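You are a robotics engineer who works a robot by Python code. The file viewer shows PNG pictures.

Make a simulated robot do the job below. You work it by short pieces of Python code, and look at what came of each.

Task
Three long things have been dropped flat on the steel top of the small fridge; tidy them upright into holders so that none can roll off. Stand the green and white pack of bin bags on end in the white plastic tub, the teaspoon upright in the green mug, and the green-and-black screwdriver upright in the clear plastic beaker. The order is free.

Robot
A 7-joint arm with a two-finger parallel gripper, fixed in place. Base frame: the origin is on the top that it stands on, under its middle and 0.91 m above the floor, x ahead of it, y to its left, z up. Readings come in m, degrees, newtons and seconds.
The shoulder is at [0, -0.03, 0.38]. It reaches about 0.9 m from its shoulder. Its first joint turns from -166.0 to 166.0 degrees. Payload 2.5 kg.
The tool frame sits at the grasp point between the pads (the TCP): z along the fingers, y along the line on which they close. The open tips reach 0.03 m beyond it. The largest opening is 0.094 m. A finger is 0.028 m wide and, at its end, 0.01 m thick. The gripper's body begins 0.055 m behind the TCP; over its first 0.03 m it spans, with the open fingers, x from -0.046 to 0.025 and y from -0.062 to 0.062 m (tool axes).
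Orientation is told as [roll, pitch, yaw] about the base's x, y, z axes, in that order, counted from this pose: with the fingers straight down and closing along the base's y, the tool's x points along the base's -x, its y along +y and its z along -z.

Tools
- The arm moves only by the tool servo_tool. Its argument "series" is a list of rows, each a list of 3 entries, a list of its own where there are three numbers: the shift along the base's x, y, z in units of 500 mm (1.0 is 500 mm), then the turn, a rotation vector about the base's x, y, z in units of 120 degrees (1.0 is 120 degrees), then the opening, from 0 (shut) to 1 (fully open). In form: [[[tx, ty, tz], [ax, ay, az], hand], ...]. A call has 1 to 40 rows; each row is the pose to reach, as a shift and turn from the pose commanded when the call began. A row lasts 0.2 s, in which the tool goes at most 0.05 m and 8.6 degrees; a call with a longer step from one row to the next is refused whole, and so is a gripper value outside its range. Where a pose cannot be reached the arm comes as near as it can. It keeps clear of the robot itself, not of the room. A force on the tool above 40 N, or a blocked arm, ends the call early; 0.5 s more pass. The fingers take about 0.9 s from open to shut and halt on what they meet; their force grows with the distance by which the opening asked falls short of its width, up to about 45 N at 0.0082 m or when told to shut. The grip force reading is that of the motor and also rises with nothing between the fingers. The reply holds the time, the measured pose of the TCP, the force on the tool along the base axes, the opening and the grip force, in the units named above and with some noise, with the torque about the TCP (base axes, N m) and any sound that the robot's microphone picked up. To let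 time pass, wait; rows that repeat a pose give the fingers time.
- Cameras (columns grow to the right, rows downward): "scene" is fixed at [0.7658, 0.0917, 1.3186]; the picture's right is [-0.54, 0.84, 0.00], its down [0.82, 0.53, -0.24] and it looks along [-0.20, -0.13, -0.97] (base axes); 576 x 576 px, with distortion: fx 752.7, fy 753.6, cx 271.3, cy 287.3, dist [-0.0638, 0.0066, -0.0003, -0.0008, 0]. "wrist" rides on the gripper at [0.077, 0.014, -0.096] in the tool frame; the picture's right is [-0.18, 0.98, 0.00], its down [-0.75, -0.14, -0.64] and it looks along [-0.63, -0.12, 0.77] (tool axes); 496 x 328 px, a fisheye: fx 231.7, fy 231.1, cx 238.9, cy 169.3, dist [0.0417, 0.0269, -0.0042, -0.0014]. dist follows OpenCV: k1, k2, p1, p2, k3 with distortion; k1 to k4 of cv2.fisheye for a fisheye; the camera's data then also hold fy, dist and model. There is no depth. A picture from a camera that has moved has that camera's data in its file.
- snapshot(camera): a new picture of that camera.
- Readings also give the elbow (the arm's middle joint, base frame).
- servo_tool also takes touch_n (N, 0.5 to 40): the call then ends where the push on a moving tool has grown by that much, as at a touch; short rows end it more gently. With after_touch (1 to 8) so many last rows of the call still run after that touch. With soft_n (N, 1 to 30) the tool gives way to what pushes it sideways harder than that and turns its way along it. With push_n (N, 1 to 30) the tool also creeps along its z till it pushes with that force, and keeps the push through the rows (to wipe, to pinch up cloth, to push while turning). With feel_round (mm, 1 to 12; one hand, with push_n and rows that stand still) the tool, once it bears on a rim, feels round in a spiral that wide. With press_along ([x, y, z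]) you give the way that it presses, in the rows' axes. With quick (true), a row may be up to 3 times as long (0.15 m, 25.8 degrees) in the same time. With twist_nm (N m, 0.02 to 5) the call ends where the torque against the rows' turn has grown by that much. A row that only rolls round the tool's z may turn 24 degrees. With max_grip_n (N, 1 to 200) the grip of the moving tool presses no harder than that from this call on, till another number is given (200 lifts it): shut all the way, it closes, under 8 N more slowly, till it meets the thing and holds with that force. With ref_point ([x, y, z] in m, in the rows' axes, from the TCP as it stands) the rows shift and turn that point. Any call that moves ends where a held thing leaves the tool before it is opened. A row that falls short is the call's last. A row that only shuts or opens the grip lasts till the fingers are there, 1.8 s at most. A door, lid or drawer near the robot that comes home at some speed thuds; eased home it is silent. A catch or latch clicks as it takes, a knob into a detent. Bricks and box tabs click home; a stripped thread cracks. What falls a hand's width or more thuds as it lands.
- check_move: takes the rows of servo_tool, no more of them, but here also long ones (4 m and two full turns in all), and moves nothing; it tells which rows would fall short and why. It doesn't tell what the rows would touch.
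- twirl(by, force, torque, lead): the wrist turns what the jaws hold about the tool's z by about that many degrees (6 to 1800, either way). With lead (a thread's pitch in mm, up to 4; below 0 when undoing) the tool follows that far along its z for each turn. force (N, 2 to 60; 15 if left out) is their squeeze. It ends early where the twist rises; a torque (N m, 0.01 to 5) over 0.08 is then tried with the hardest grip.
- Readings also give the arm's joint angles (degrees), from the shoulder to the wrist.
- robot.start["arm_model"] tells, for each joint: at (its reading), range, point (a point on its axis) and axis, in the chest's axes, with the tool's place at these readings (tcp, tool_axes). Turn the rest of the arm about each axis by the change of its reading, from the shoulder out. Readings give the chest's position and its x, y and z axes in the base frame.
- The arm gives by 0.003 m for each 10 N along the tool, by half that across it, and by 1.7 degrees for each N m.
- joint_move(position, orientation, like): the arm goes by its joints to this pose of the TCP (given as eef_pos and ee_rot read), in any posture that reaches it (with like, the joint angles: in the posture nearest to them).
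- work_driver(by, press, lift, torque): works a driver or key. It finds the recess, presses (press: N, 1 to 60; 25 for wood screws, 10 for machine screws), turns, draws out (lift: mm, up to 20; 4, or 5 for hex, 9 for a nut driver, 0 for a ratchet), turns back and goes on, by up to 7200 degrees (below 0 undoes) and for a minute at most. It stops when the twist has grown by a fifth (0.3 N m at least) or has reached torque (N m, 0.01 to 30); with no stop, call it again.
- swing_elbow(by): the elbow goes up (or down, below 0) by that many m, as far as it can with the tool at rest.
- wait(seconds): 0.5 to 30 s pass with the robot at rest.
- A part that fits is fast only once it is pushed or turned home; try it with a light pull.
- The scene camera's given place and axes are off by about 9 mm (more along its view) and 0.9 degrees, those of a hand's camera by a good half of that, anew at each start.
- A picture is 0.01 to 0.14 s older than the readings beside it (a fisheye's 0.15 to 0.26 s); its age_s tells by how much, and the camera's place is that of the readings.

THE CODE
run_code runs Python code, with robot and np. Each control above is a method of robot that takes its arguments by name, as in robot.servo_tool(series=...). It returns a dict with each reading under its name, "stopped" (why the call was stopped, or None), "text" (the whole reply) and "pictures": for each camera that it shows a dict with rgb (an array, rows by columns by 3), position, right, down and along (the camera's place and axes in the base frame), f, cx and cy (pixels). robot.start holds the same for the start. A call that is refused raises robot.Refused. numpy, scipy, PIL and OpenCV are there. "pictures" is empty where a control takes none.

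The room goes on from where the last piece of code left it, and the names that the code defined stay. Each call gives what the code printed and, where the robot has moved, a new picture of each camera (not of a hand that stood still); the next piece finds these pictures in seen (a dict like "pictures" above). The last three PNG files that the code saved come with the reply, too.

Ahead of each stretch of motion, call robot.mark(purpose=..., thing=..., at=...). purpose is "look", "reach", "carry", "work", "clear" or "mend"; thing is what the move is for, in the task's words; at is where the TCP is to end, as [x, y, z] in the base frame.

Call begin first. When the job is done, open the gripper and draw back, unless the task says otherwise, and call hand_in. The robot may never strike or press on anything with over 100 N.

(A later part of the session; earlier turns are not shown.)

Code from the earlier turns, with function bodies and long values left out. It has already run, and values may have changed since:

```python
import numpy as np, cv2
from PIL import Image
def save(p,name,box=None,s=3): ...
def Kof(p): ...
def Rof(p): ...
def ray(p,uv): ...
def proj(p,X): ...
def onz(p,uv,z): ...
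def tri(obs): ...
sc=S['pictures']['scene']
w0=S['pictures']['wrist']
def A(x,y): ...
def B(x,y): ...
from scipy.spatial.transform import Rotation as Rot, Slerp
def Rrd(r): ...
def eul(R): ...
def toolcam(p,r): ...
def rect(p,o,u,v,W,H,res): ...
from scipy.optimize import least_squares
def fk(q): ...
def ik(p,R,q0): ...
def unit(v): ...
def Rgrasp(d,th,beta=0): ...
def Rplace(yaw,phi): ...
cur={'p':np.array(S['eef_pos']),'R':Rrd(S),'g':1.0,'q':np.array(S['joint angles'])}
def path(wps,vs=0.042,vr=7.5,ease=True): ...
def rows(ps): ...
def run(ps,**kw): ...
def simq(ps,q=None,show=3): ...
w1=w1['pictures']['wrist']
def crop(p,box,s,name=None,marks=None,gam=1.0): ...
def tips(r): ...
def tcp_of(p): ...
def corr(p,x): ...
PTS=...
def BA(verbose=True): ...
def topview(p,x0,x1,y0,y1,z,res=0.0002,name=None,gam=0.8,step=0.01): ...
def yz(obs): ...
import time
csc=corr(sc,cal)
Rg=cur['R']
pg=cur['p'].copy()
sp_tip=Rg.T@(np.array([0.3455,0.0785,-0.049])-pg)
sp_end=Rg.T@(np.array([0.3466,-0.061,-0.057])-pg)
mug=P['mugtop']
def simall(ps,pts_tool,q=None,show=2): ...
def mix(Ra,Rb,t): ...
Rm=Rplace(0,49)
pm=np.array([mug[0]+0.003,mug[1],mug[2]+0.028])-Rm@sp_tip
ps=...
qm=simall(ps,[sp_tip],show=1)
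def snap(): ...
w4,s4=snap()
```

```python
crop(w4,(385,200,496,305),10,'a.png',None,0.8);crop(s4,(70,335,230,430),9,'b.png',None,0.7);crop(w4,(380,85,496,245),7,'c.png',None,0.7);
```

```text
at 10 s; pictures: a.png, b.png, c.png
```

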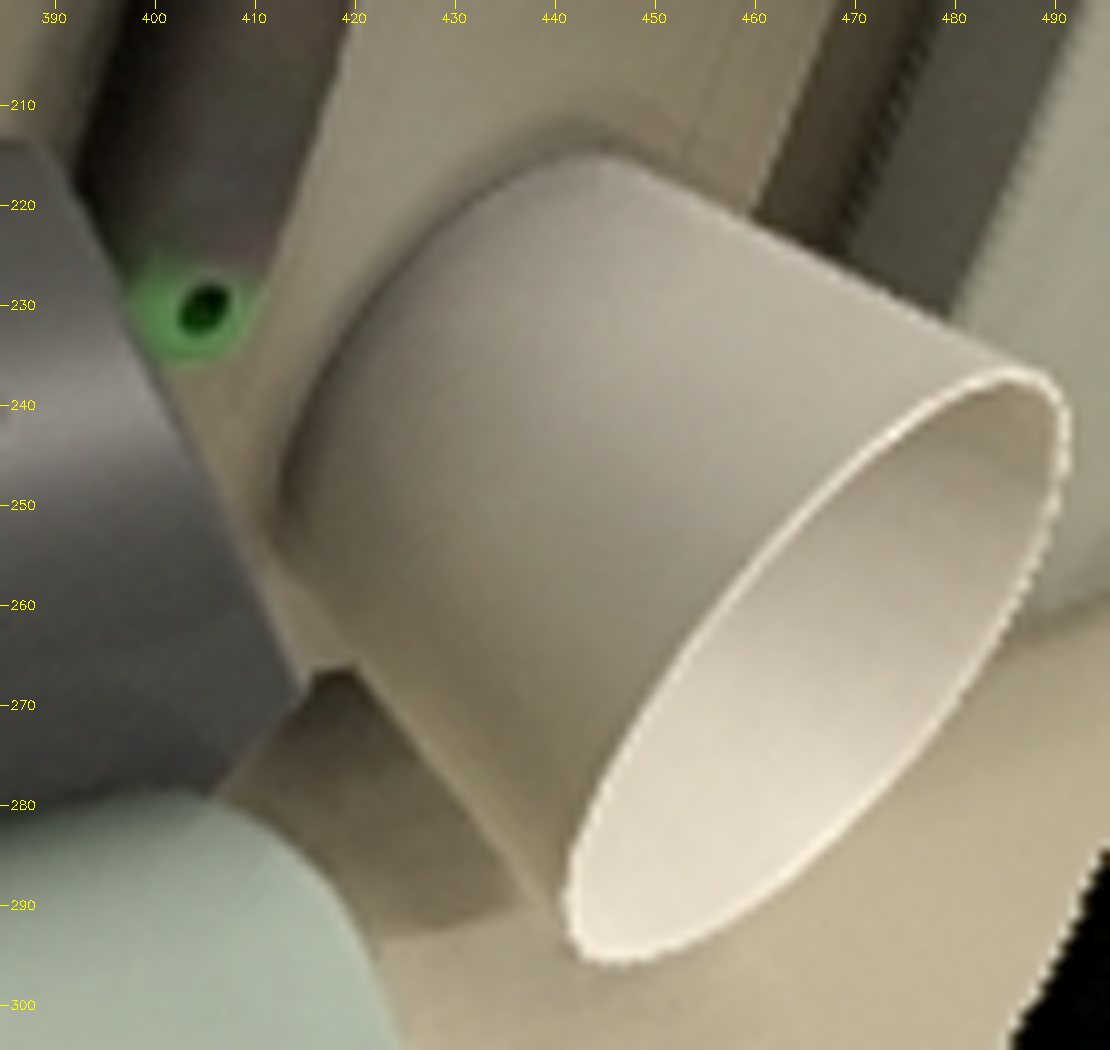

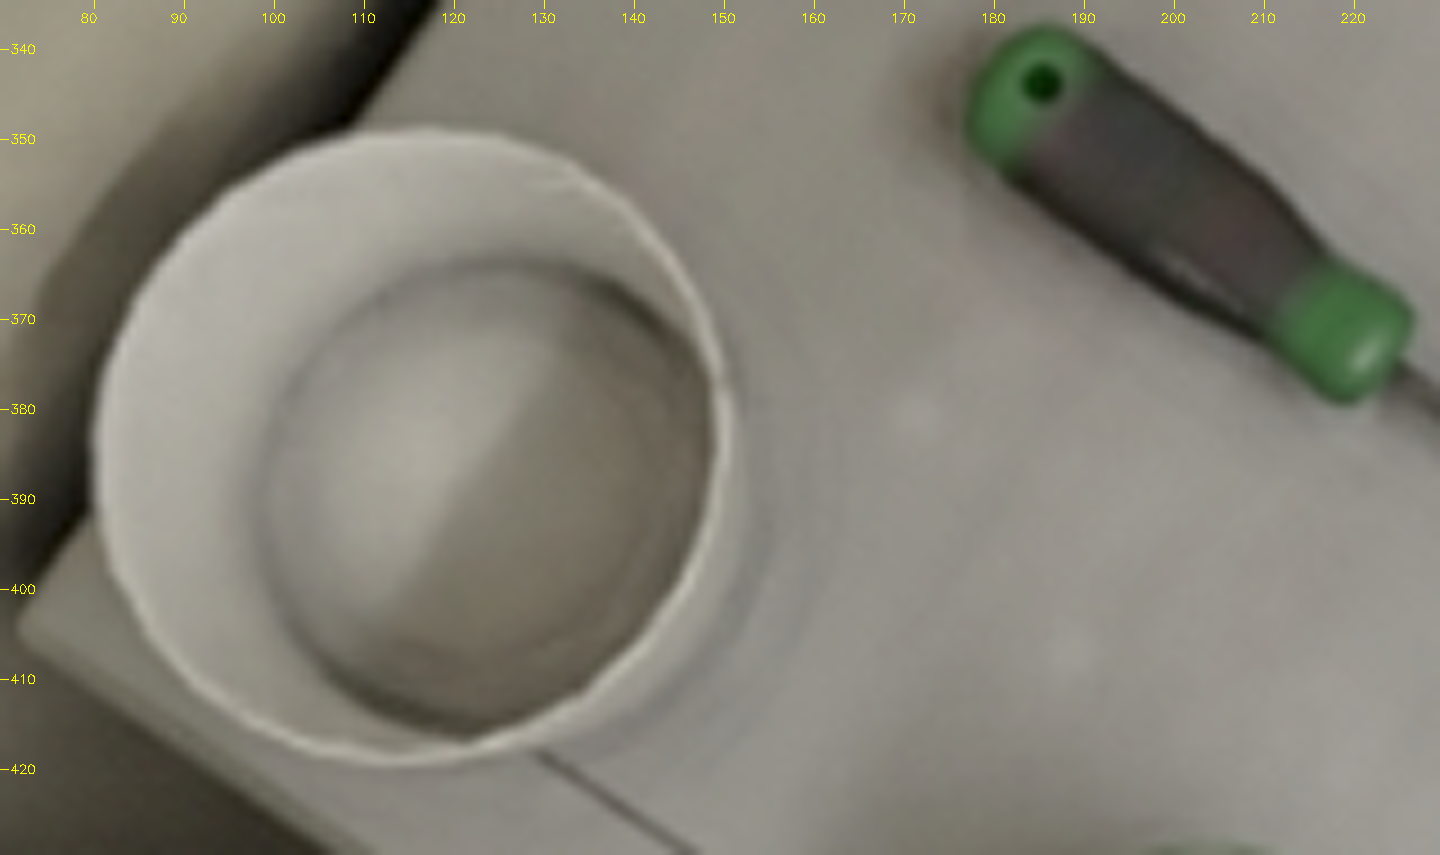

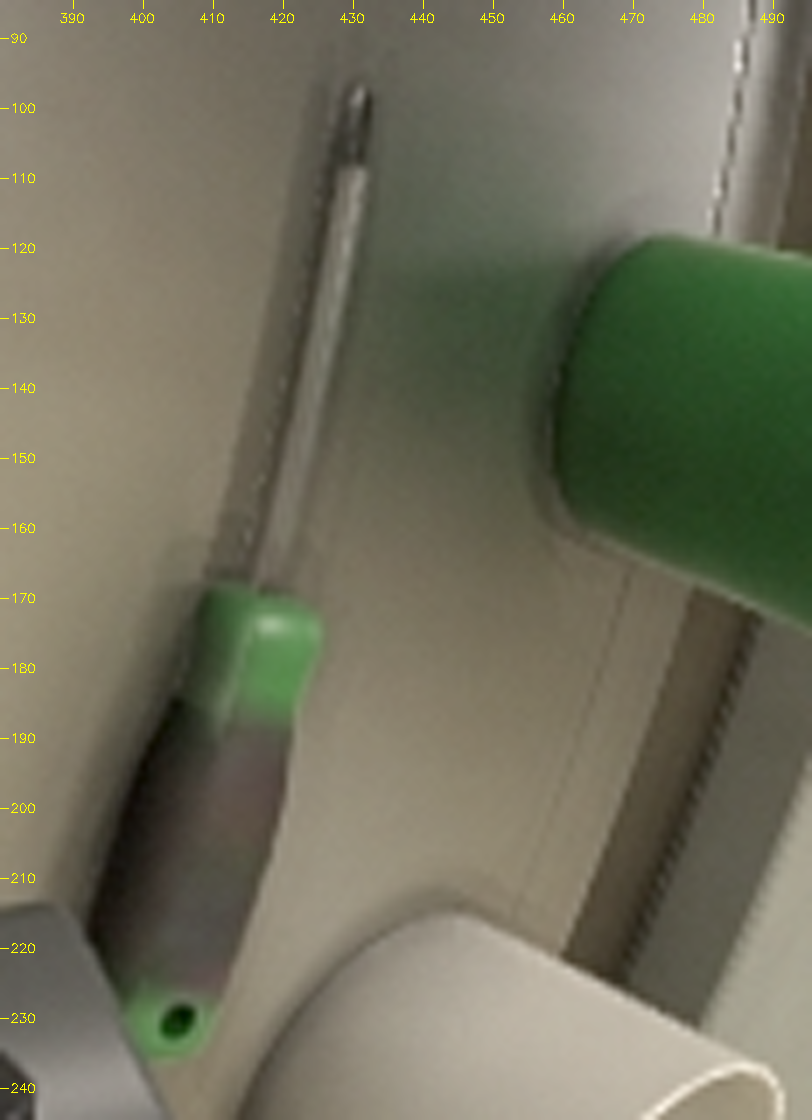

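```python
PTS['sdtip'].append((w4,(431,96.3)))
PTS['sdhole']=[(s4,(185.4,343.8)),(w4,(405,230.4))]
PTS['sdneck']=[(s4,(224,375.3)),(w4,(418,170.3)),(w1,B(1484,466))]
PTS['n1']=[(s4,(257.5,291.7)),(w4,(318,194.8))];PTS['n2']=[(s4,(230.5,300)),(w4,(342.2,219.2))]
cal,zt,P=BA();csc=corr(sc,cal);cw0=corr(w0,cal)
def px(box,s,L): return [(x/s-.5+box[0],y/s-.5+box[1]) for x,y in L]
def circ(obs,x0,fixz=None):
    def f(x):
        t=np.linspace(0,2*np.pi,1500);z=x[2] if fixz is None else fixz
        X=np.c_[x[0]+x[3]*np.cos(t),x[1]+x[3]*np.sin(t),np.full_like(t,z)];res=[]
        for p,L in obs:
            uv=proj(corr(p,cal),X)
            for a in L:
                i=np.argmin(np.linalg.norm(uv[:-1]-a,axis=1));T=unit(uv[i+1]-uv[i]);res.append(T[0]*(a[1]-uv[i,1])-T[1]*(a[0]-uv[i,0]))
        return np.array(res)
    s=least_squares(f,x0,diff_step=1e-3,x_scale=0.01);return s.x,np.abs(s.fun).max().round(2)
tubobs=[(s4,px((70,335),9,[(430,133),(570,174),(680,285),(724,430),(690,580),(585,698),(400,760),(235,712),(125,590),(99,450),(135,320),(240,190)])),
(w4,px((385,200),10,[(1015,374),(1065,430),(1030,585),(930,740),(800,878),(620,960),(570,900),(640,720),(770,540),(900,425)]))]
tub,e=circ(tubobs,[0.775,-0.21,0.06,0.06]);print('tub',tub,e)
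print('tub floor',circ([(s4,px((70,335),9,[(500,262),(630,290),(350,320),(262,490),(310,645),(450,735)]))],[0.775,-0.21,-0.058,0.05],-0.058))
mugobs=[(s4,px((150,370),8,[(430,485),(570,545),(612,660),(570,780),(430,850),(300,795),(250,670),(300,545)])),(w0,px((130,95),6,[(405,682),(485,735),(415,782),(326,728),(460,695),(345,762)]))]
mug,e=circ(mugobs,[0.787,-0.022,0.03,0.04]);print('mug',mug,e)
bkobs=[(sc,[A(865,631),A(951,718),A(865,806),A(779,718),A(927,657),A(927,780),A(803,657)]),(w0,px((130,95),6,[(650,463),(517,352),(788,352),(650,241),(562,434),(766,289),(722,260)]))]
bk,e=circ(bkobs,[0.583,0.134,0.04,0.048]);print('beaker',bk,e)
print('beaker floor',circ([(sc,[A(848,668),A(915,735),A(848,801),A(783,735)])],[0.583,0.134,-0.06,0.04],-0.059))
C=onz(csc,[(257.5,291.7),(230.5,300),(229,199.3),(202.3,206.2)],-0.037);print(C)
```

```text
cal [ 0.0038 -0.0014  0.0015 -0.0029 -0.0035 -0.0072 -0.0008  0.0056  0.0097
  0.0118  0.0058  0.0046] 
zt -0.06098768588576356 0.0010132485059594276 gaps [0.0969 0.0487 0.0301 0.0088]
corner [ 0.2977 -0.2765 -0.0613] [0.0021 0.0023 0.0015] [[0.6, -0.0], [-0.5, 1.0]]
seamL [ 0.3348 -0.2773 -0.0609] [0.0019 0.0019 0.0014] [[-0.1, 0.2], [-0.2, -0.3]]
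seamR [ 0.3342  0.235  -0.061 ] [0.0016 0.0013 0.0014] [[-0.0, -0.2], [0.2, 0.2]]
seamFR [ 0.8105  0.2334 -0.061 ] [0.0026 0.0021 0.0014] [[0.1, 0.1], [-0.2, 0.0]]
sdtip [ 0.6589  0.0299 -0.0555] [0.0019 0.0014 0.0022] [[0.8, 0.2], [0.5, -0.2], [0.6, 0.1], [-0.6, 0.5]]
spend [ 0.3466 -0.0611 -0.058 ] [0.0007 0.0014 0.0051] [[-1.0, -1.6], [0.1, 0.0], [-0.3, -0.4], [0.3, -0.0]]
sptip [ 0.3462  0.0784 -0.0502] [0.0008 0.0012 0.0028] [[-0.5, 0.9], [-0.3, -0.2], [-0.3, -0.1]]
mugtop [ 0.7868 -0.0216  0.0317] [0.0022 0.0021 0.0037] [[-0.1, -0.1], [0.3, 0.0]]
bktop [0.5835 0.134  0.0428] [0.0016 0.0013 0.0031] [[-0.1, -0.1], [0.2, 0.0]]
bkbot [ 0.5821  0.1341 -0.064 ] [0.0018 0.0015 0.0042] [[-0.1, -0.1], [0.2, 0.0]]
c1 [ 0.4961 -0.1058 -0.0351] [0.0014 0.0011 0.0021] [[0.0, -0.7], [0.1, 0.8], [0.4, -0.0], [-0.4, -0.2]]
c2 [ 0.5338 -0.1412 -0.0387] [0.0015 0.0013 0.0019] [[0.1, 0.2], [-0.0, 0.3], [-0.4, 0.1], [0.2, -0.0]]
c3 [ 0.3672 -0.2435 -0.0352] [0.0018 0.0024 0.0042] [[0.0, 0.0], [-0.0, -0.0]]
c4 [ 0.4041 -0.279  -0.0347] [0.0019 0.0025 0.0042] [[0.0, 0.2], [-0.3, -0.1]]
sdhole [ 0.6455 -0.1612 -0.0276] [0.0019 0.0018 0.0023] [[0.1, 0.1], [-0.1, 0.1]]
sdneck [ 0.6538 -0.0744 -0.0509] [0.0019 0.0016 0.0039] [[0.0, 0.1], [-2.3, -0.9], [1.6, 0.5]]
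n1 [ 0.4927 -0.1053 -0.0371] [0.0013 0.0015 0.0028] [[0.1, 0.1], [-0.0, 0.1]]
n2 [ 0.5327 -0.1387 -0.0348] [0.0015 0.0016 0.0025] [[-0.0, -0.1], [0.0, -0.0]]
[[-0.0, -0.2], [0.4, 1.9], [0.0, 0.2], [-0.2, 0.2], [-0.0, -0.7], [0.7, 0.7], [-0.3, 0.1], [0.4, -1.4], [-0.3, -1.2], [-0.7, 0.7], [-0.2, 0.5], [-0.1, 0.8], [0.0, -0.4], [-0.0, -0.1], [-0.3, 0.0], [1.5, -1.7], [0.2, 0.7], [0.1, -0.7], [0.1, -0.2]]
tub [ 0.7725 -0.2124  0.0316  0.0592] 0.82
tub floor (array([ 0.7714, -0.2122, -0.058 ,  0.0482]), np.float64(0.26))
mug [ 0.787  -0.0223  0.033   0.0376] 0.93
beaker [0.5837 0.134  0.0468 0.048 ] 0.63
beaker floor (array([ 0.5821,  0.1344, -0.06  ,  0.0399]), np.float64(0.01))
[[ 0.4925 -0.1056 -0.037 ]
 [ 0.5323 -0.139  -0.037 ]
 [ 0.369  -0.2492 -0.037 ]
 [ 0.4079 -0.2844 -0.037 ]]
at 10 s; pictures: none, as the robot has not moved
```

```python
cur['p']=np.array([0.3917,-0.0387,0.0741]);cur['g']=0.0
pk_near=C[:2].mean(0);pk_far=C[2:].mean(0);dpk=unit(pk_far-pk_near)
Rpk=Rgrasp(dpk,25);ppk=pk_near+0.056*dpk;ppk[2]=-0.022;print(ppk,eul(Rpk))
pre=ppk+[0,0,0.06]
ps=path([(pre,Rpk,0.8)]);print(len(ps),rows(ps)[-1])
cam=np.array([0.077,0.014,-0.096]);tipc=np.array([-0.014,0,0.03])
q=simall(ps+[(ppk,Rpk,.8)],[cam,tipc])
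print(robot.check_move(series=rows(ps+[(ppk,Rpk,.8)]))['text'])
pk_lo=Rpk.T@(pk_far-ppk);pk_hi=Rpk.T@(pk_near-ppk)
Rt=Rplace(-13.3,53);print(Rt@unit(pk_hi-pk_lo))
out=np.array([np.cos(np.radians(-13.3)),np.sin(np.radians(-13.3)),0])
pt=np.array([tub[0],tub[1],tub[2]+0.025])+0.008*out-Rt@pk_lo
sv=dict(cur);cur['p']=ppk;cur['R']=Rpk
ps2=path([(ppk+[0.004,0.004,0.04],Rpk,0),([0.56,-0.16,0.125],mix(Rpk,Rt,.35),0),([0.69,-0.19,0.195],mix(Rpk,Rt,.8),0),(pt,Rt,0)],vs=0.036,vr=6.5)
cur.update(sv)
simall(ps2+[(pt-[0,0,d],Rt,0) for d in(.03,.06,.09,.115)],[pk_lo],q,1);
```

```text
[ 0.4759 -0.1648 -0.022 ] [ 0.     25.     49.3885]
17 [[0.16845621393960497, -0.2521700353049111, -0.0722], [-0.06847768656894604, 0.07012773535819852, 1.0568775502360948], 0.8]
0 [ 0.394 -0.043  0.073] [ 10.  52.  -3. 119.  64.  26.  -2.] e 0.0 elb [ 0.3  -0.09  0.58] wr [ 0.39 -0.12  0.26] pts [[0.381, -0.005, 0.19], [0.4, -0.044, 0.04]]
2 [ 0.405 -0.059  0.068] [  5.  54. -10. 111.  50.  35.  -2.] e 0.0 elb [ 0.32 -0.07  0.56] wr [ 0.42 -0.13  0.26] pts [[0.384, -0.024, 0.185], [0.41, -0.06, 0.036]]
4 [ 0.416 -0.075  0.064] [  3.  58. -13. 104.  39.  41.  -6.] e 0.0 elb [ 0.33 -0.05  0.55] wr [ 0.46 -0.13  0.26] pts [[0.388, -0.045, 0.18], [0.42, -0.075, 0.031]]
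6 [ 0.427 -0.091  0.059] [  1.  60. -15.  98.  29.  46. -12.] e 0.0 elb [ 0.34 -0.04  0.53] wr [ 0.48 -0.13  0.25] pts [[0.393, -0.068, 0.176], [0.431, -0.091, 0.026]]
8 [ 0.438 -0.108  0.054] [ -1.  63. -16.  92.  21.  49. -19.] e 0.0 elb [ 0.34 -0.04  0.51] wr [ 0.51 -0.12  0.25] pts [[0.401, -0.092, 0.172], [0.441, -0.107, 0.021]]
10 [ 0.449 -0.124  0.05 ] [ -2.  65. -17.  88.  13.  50. -27.] e 0.0 elb [ 0.35 -0.03  0.5 ] wr [ 0.52 -0.12  0.24] pts [[0.411, -0.117, 0.167], [0.451, -0.123, 0.017]]
12 [ 0.459 -0.14   0.045] [ -3.  67. -17.  86.   6.  49. -36.] e 0.0 elb [ 0.35 -0.02  0.49] wr [ 0.53 -0.11  0.23] pts [[0.423, -0.142, 0.163], [0.461, -0.139, 0.012]]
14 [ 0.47  -0.156  0.04 ] [ -4.  68. -18.  85.  -1.  45. -45.] e 0.0 elb [ 0.35 -0.02  0.49] wr [ 0.53 -0.1   0.23] pts [[0.438, -0.166, 0.16], [0.471, -0.156, 0.007]]
16 [ 0.476 -0.165  0.038] [ -4.  68. -18.  85.  -5.  43. -50.] e 0.0 elb [ 0.35 -0.01  0.48] wr [ 0.53 -0.1   0.22] pts [[0.446, -0.178, 0.158], [0.476, -0.165, 0.005]]
17 [ 0.476 -0.165 -0.022] [ -4.  76. -17.  80.  -5.  41. -48.] e 0.0 elb [ 0.36 -0.02  0.43] wr [ 0.53 -0.1   0.16] pts [[0.446, -0.178, 0.098], [0.476, -0.165, -0.055]]
every row is in reach
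[ 0.2023 -0.0478  0.9781]
0 [ 0.477 -0.162 -0.002] [ -4.  74. -17.  81.  -5.  41. -49.] e 0.0 elb [ 0.36 -0.02  0.45] wr [ 0.53 -0.1   0.18] pts [[0.39, -0.264, -0.017]]
1 [ 0.483 -0.161  0.029] [ -4.  69. -17.  84.  -4.  41. -49.] e 0.0 elb [ 0.35 -0.02  0.48] wr [ 0.53 -0.1   0.22] pts [[0.393, -0.26, 0.01]]
2 [ 0.494 -0.16   0.055] [ -3.  64. -17.  87.  -2.  38. -48.] e 0.0 elb [ 0.35 -0.02  0.51] wr [ 0.53 -0.11  0.25] pts [[0.401, -0.253, 0.024]]
3 [ 0.51  -0.16   0.078] [ -1.  61. -16.  88.   0.  36. -47.] e 0.0 elb [ 0.34 -0.03  0.53] wr [ 0.53 -0.11  0.28] pts [[0.415, -0.246, 0.035]]
4 [ 0.529 -0.16   0.098] [ -0.  58. -15.  88.   3.  34. -45.] e 0.0 elb [ 0.33 -0.04  0.54] wr [ 0.53 -0.12  0.3 ] pts [[0.433, -0.238, 0.044]]
5 [ 0.548 -0.16   0.115] [  1.  56. -14.  88.   5.  32. -44.] e 0.0 elb [ 0.32 -0.05  0.55] wr [ 0.54 -0.13  0.32] pts [[0.453, -0.23, 0.05]]
6 [ 0.566 -0.16   0.13 ] [  3.  55. -13.  88.   8.  29. -43.] e 0.0 elb [ 0.32 -0.05  0.56] wr [ 0.54 -0.13  0.33] pts [[0.473, -0.223, 0.054]]
7 [ 0.583 -0.162  0.145] [  4.  54. -11.  88.  10.  26. -41.] e 0.0 elb [ 0.31 -0.06  0.57] wr [ 0.54 -0.14  0.34] pts [[0.495, -0.216, 0.059]]
8 [ 0.601 -0.165  0.16 ] [  6.  52. -10.  87.  13.  22. -40.] e 0.0 elb [ 0.31 -0.07  0.57] wr [ 0.54 -0.14  0.35] pts [[0.518, -0.211, 0.064]]
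9 [ 0.619 -0.17   0.173] [  7.  52.  -8.  87.  15.  19. -39.] e 0.0 elb [ 0.31 -0.08  0.58] wr [ 0.54 -0.15  0.36] pts [[0.543, -0.208, 0.068]]
10 [ 0.639 -0.176  0.184] [  9.  52.  -6.  85.  18.  15. -38.] e 0.0 elb [ 0.31 -0.08  0.58] wr [ 0.54 -0.16  0.36] pts [[0.571, -0.206, 0.071]]
11 [ 0.661 -0.182  0.192] [ 11.  53.  -4.  83.  20.  12. -37.] e 0.0 elb [ 0.31 -0.09  0.57] wr [ 0.55 -0.16  0.36] pts [[0.602, -0.205, 0.072]]
12 [ 0.686 -0.189  0.195] [ 13.  55.  -2.  80.  22.   8. -35.] e 0.0 elb [ 0.31 -0.1   0.56] wr [ 0.56 -0.17  0.36] pts [[0.637, -0.204, 0.07]]
13 [ 0.715 -0.196  0.195] [ 13.  59.  -0.  74.  24.   4. -33.] e 0.0 elb [ 0.32 -0.11  0.54] wr [ 0.58 -0.17  0.34] pts [[0.677, -0.205, 0.065]]
14 [ 0.751 -0.206  0.194] [ 13.  64.  -1.  65.  26.   3. -31.] e 0.0 elb [ 0.34 -0.11  0.51] wr [ 0.6  -0.17  0.33] pts [[0.725, -0.209, 0.061]]
15 [ 0.779 -0.213  0.192] [ 12.  69.  -3.  57.  29.   4. -28.] e 0.0 elb [ 0.35 -0.11  0.48] wr [ 0.62 -0.18  0.32] pts [[0.762, -0.212, 0.058]]
16 [ 0.793 -0.217  0.191] [ 11.  72.  -5.  51.  30.   5. -26.] e 0.0 elb [ 0.35 -0.1   0.46] wr [ 0.63 -0.18  0.31] pts [[0.78, -0.214, 0.057]]
17 [ 0.793 -0.217  0.161] [ 12.  75.  -3.  49.  29.   3. -27.] e 0.0 elb [ 0.35 -0.11  0.44] wr [ 0.63 -0.18  0.28] pts [[0.78, -0.214, 0.027]]
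18 [ 0.793 -0.217  0.131] [ 13.  79.  -2.  47.  29.   1. -27.] e 0.0 elb [ 0.36 -0.11  0.41] wr [ 0.63 -0.18  0.25] pts [[0.78, -0.214, -0.003]]
19 [ 0.793 -0.217  0.101] [ 13.  83.  -1.  43.  29.   1. -28.] e 0.0 elb [ 0.36 -0.11  0.39] wr [ 0.63 -0.18  0.22] pts [[0.78, -0.214, -0.033]]
20 [ 0.793 -0.217  0.076] [ 13.  87.  -1.  39.  29.   1. -27.] e 0.0 elb [ 0.36 -0.11  0.36] wr [ 0.63 -0.18  0.2 ] pts [[0.78, -0.214, -0.058]]
at 10 s; pictures: scene, wrist
```

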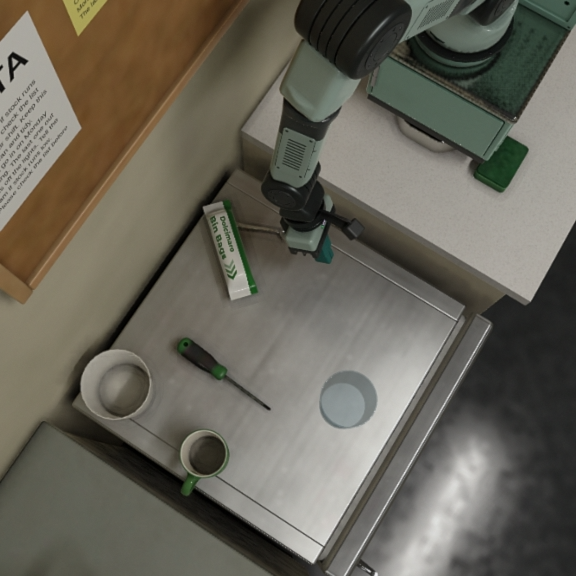

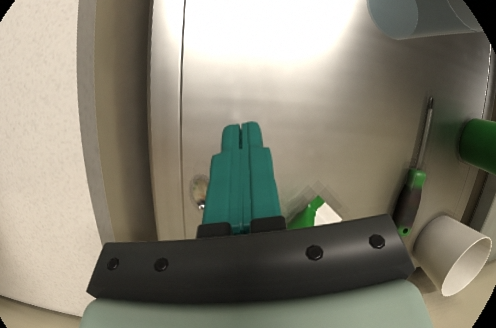

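```python
robot.mark(purpose='reach',thing='green and white pack of bin bags',at=ppk.round(3).tolist())
r6=run(ps)
w5,s5=snap();print(tcp_of(w5)[0],eul(tcp_of(w5)[1]))
crop(w5,(120,20,496,240),4,'a.png',proj(corr(w5,cal),np.vstack([C,[ppk+Rpk@[0,y,0.015] for y in(-.0375,0,.0375)]])),0.8);crop(s5,(190,180,350,310),8,'b.png',None,0.7);
```

```text
time_s: 14.5
eef_pos: [0.4758, -0.1648, 0.0374]
ee_rot: [-0.2, 25.4, 49.4]
contact_force: [0.1, 0.2, 0.5]
torque: [0.01, -0.01, 0.03]
gripper_width: 0.075
grasp_force: 0.0
joint angles: [-3.9, 68.1, -16.9, 85.2, -7.1, 43.1, -48.3]
elbow: [0.3529, -0.0161, 0.484]
joints allow a turn about the tool's z of: [270.0, -160.0]
chest position: [-0.0003, 0.0014, 0.3804]
chest axes: [[1.0, 0.0, 0.0], [0.0, 1.0, 0.0], [0.0, 0.0, 1.0]]
[ 0.4743 -0.1645  0.0377] [-0.0966 25.4252 49.4039]
at 15 s; pictures: scene, wrist, a.png, b.png
```

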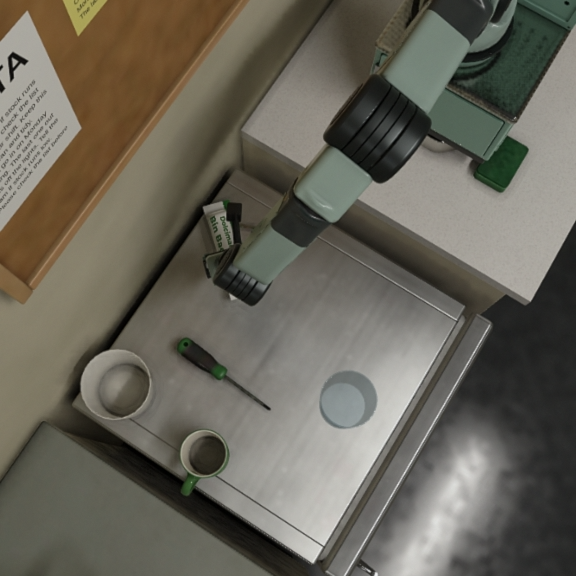

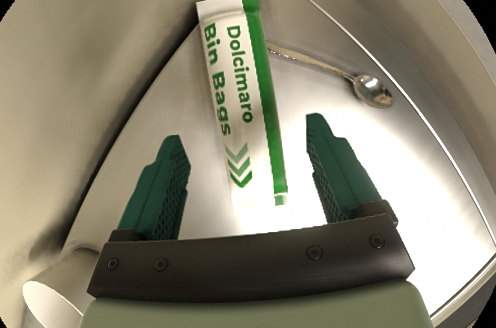

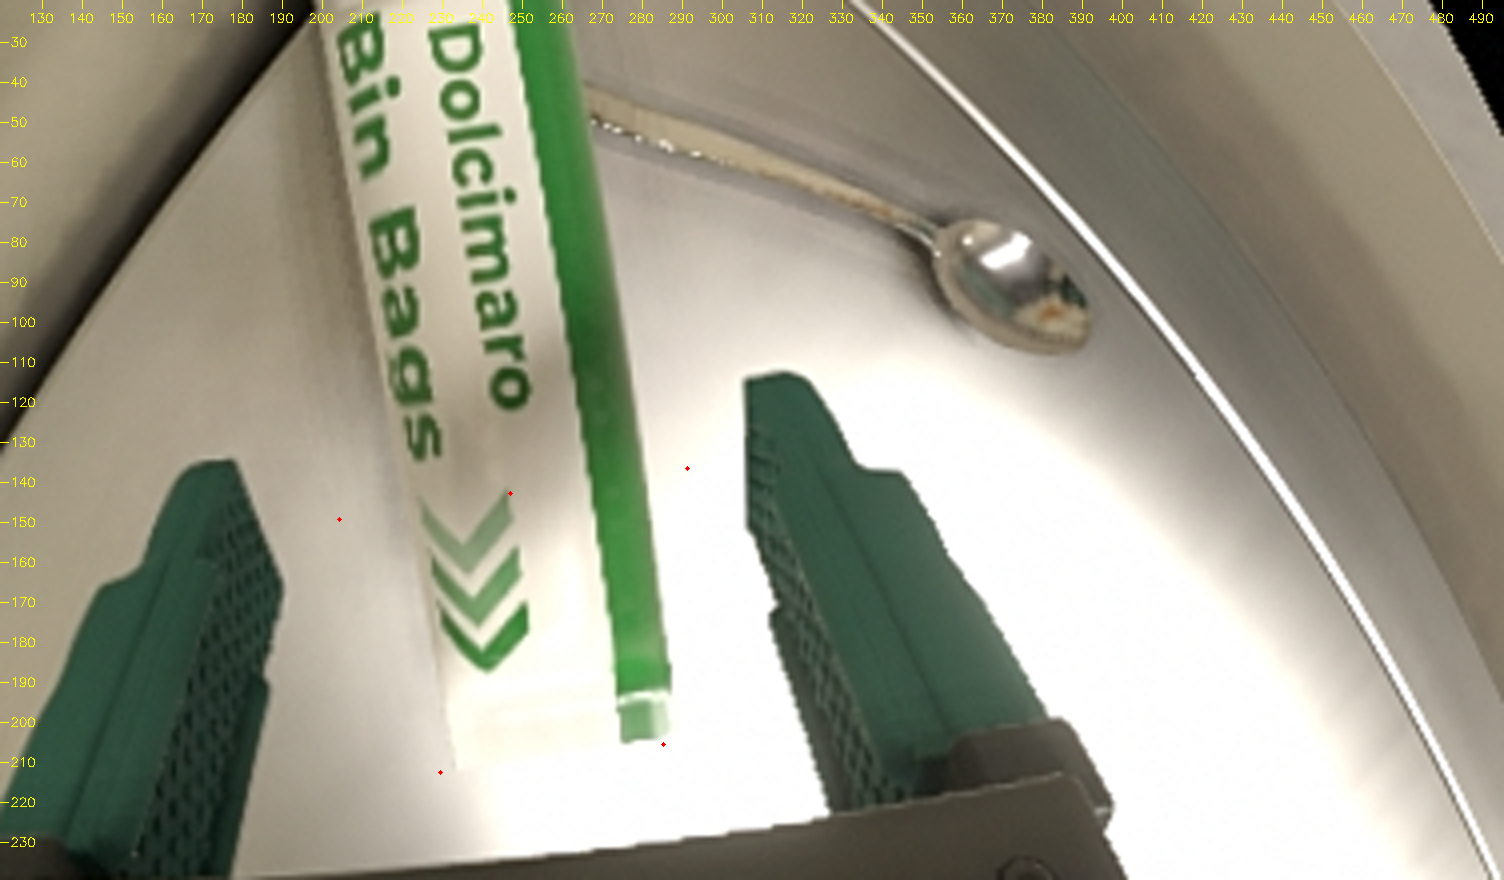

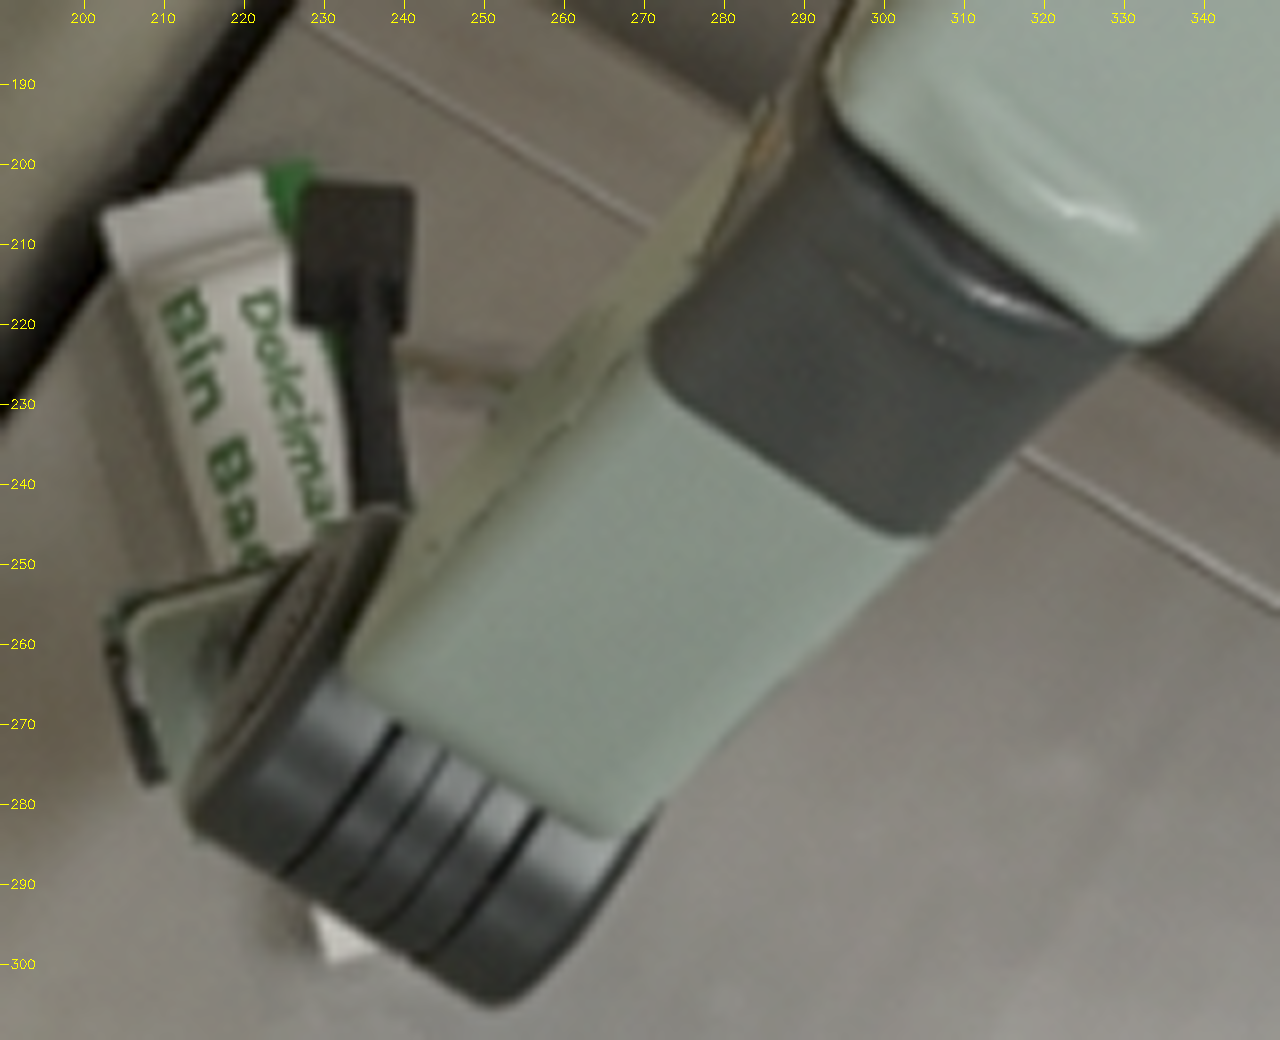

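```python
ppk2=ppk+0.0025*Rpk[:,1]
r7=run(path([(ppk2,Rpk,0.8)],vs=0.02))
r8=run([(ppk2,Rpk,0.0)],max_grip_n=25)
w6,s6=snap()
crop(w6,(120,0,496,240),4,'a.png',None,0.8);
```

```text
time_s: 16.0
eef_pos: [0.4735, -0.1621, -0.0215]
ee_rot: [-0.3, 25.4, 49.3]
contact_force: [0.0, 0.0, -0.1]
torque: [-0.01, -0.06, -0.01]
gripper_width: 0.075
grasp_force: 0.0
joint angles: [-3.4, 76.1, -16.0, 80.0, -6.8, 40.6, -46.3]
elbow: [0.3651, -0.0154, 0.4334]
joints allow a turn about the tool's z of: [260.0, -160.0]
chest position: [-0.0003, 0.0014, 0.3804]
chest axes: [[1.0, 0.0, 0.0], [0.0, 1.0, 0.0], [0.0, 0.0, 1.0]]
time_s: 17.3
eef_pos: [0.473, -0.163, -0.0211]
ee_rot: [-0.2, 25.4, 49.4]
contact_force: [0.1, 0.2, 1.8]
mean force: [0.11, -0.23, 0.52]
torque: [0.0, -0.02, 0.03]
gripper_width: 0.0516
grasp_force: 22.5
joint angles: [-3.4, 76.0, -16.0, 80.1, -6.8, 40.6, -46.4]
elbow: [0.3644, -0.0185, 0.4348]
joints allow a turn about the tool's z of: [260.0, -160.0]
chest position: [-0.0003, 0.0014, 0.3804]
chest axes: [[1.0, 0.0, 0.0], [0.0, 1.0, 0.0], [0.0, 0.0, 1.0]]
at 17 s; pictures: scene, wrist, a.png
```

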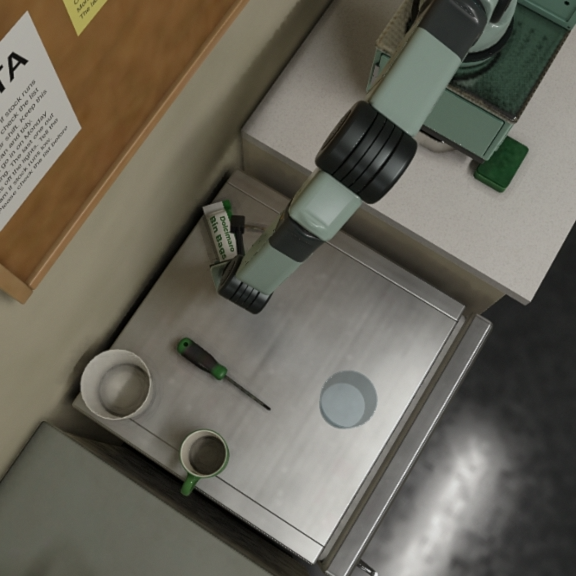

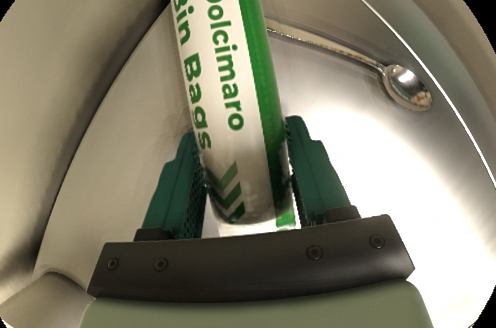

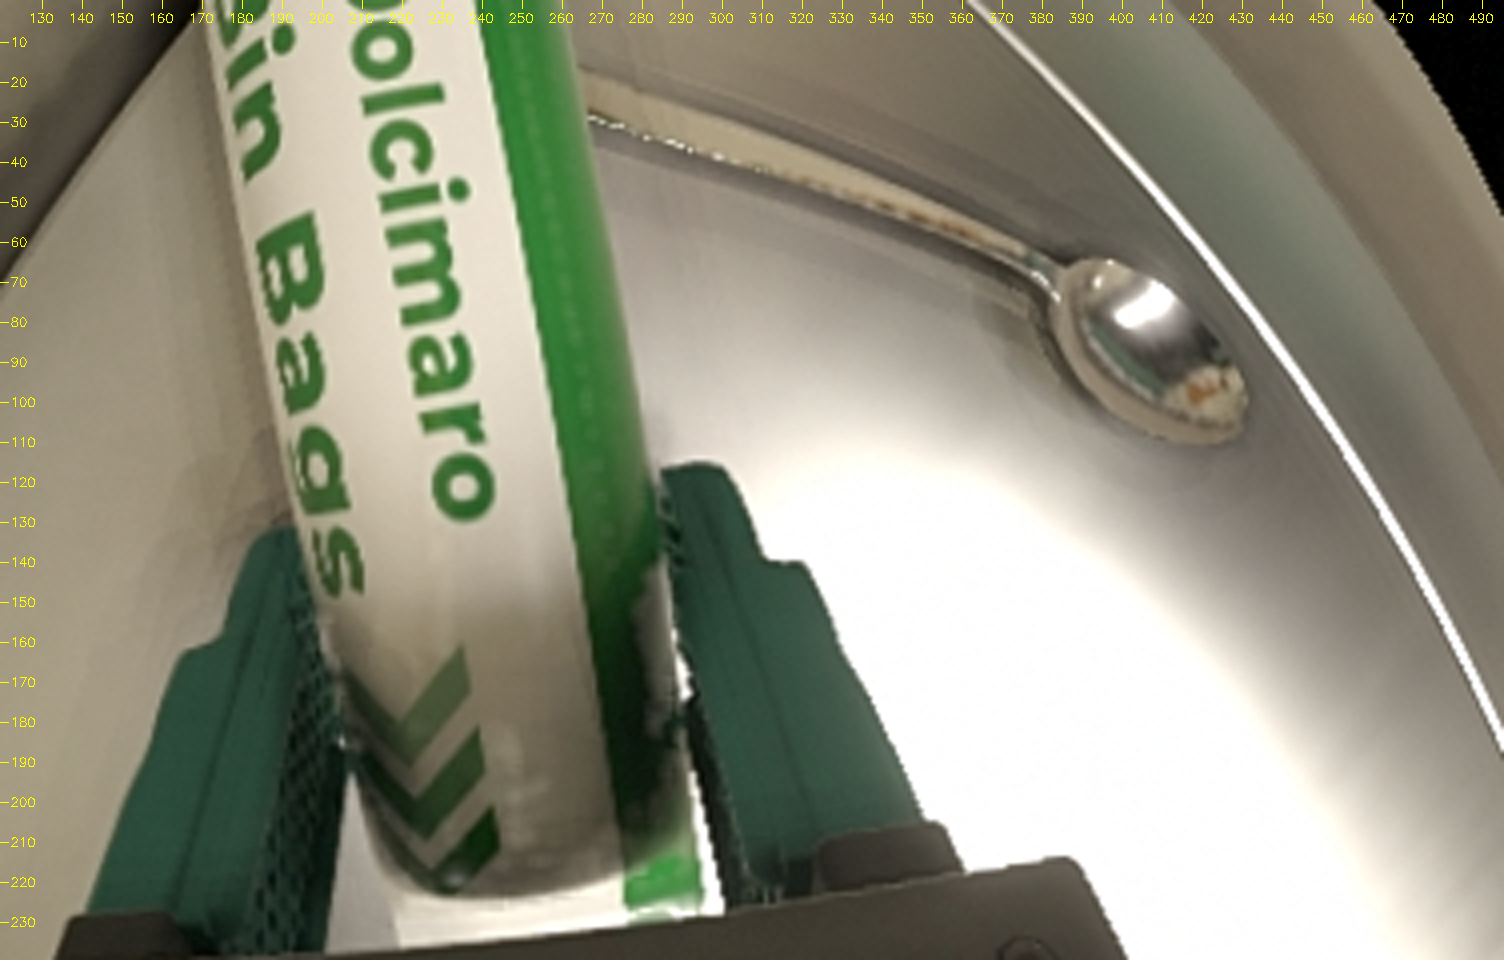

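```python
pk_lo=Rpk.T@(pk_far-ppk);pk_hi=Rpk.T@(pk_near-ppk)
Rt=Rplace(-13.3,54)
pt=np.array([tub[0],tub[1],tub[2]+0.027])+0.008*out-Rt@pk_lo
ps=path([(ppk2+[0.003,0.003,0.04],Rpk,0),([0.56,-0.16,0.125],mix(Rpk,Rt,.35),0),([0.69,-0.19,0.197],mix(Rpk,Rt,.8),0),(pt,Rt,0)],vs=0.03,vr=5.5)
ps=[(ppk2+[0,0,0.005],Rpk,0)]+ps
print(len(ps),robot.check_move(series=rows(ps))['text'])
robot.mark(purpose='carry',thing='green and white pack of bin bags',at=(pt-[0,0,0.116]).round(3).tolist())
r9=run(ps)
w7,s7=snap();print(tcp_of(w7)[0],eul(tcp_of(w7)[1]))
csc=corr(sc,cal)
crop(w7,(60,0,440,240),4,'a.png',None,0.8);crop(s7,(60,310,200,440),9,'b.png',proj(csc,[cur['p']+cur['R']@t for t in(pk_lo,pk_hi)]),0.7);crop(s7,(200,180,340,280),9,'c.png',None,0.7);
```

```text
21 every row is in reach
time_s: 22.1
eef_pos: [0.7922, -0.2151, 0.1928]
ee_rot: [-0.2, -53.5, -12.9]
contact_force: [-0.2, -0.2, -3.2]
torque: [-0.03, 0.01, -0.01]
gripper_width: 0.0497
grasp_force: 25.9
joint angles: [12.2, 70.9, -2.4, 53.1, 25.6, 2.6, -23.8]
elbow: [0.3495, -0.1083, 0.464]
joints allow a turn about the tool's z of: [240.0, -240.0]
chest position: [-0.0003, 0.0014, 0.3804]
chest axes: [[1.0, 0.0, -0.0001], [0.0, 1.0, 0.0], [0.0001, 0.0, 1.0]]
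[ 0.7916 -0.2156  0.1928] [ -0.3463 -53.5574 -12.8005]
at 22 s; pictures: scene, wrist, a.png, b.png, c.png
```

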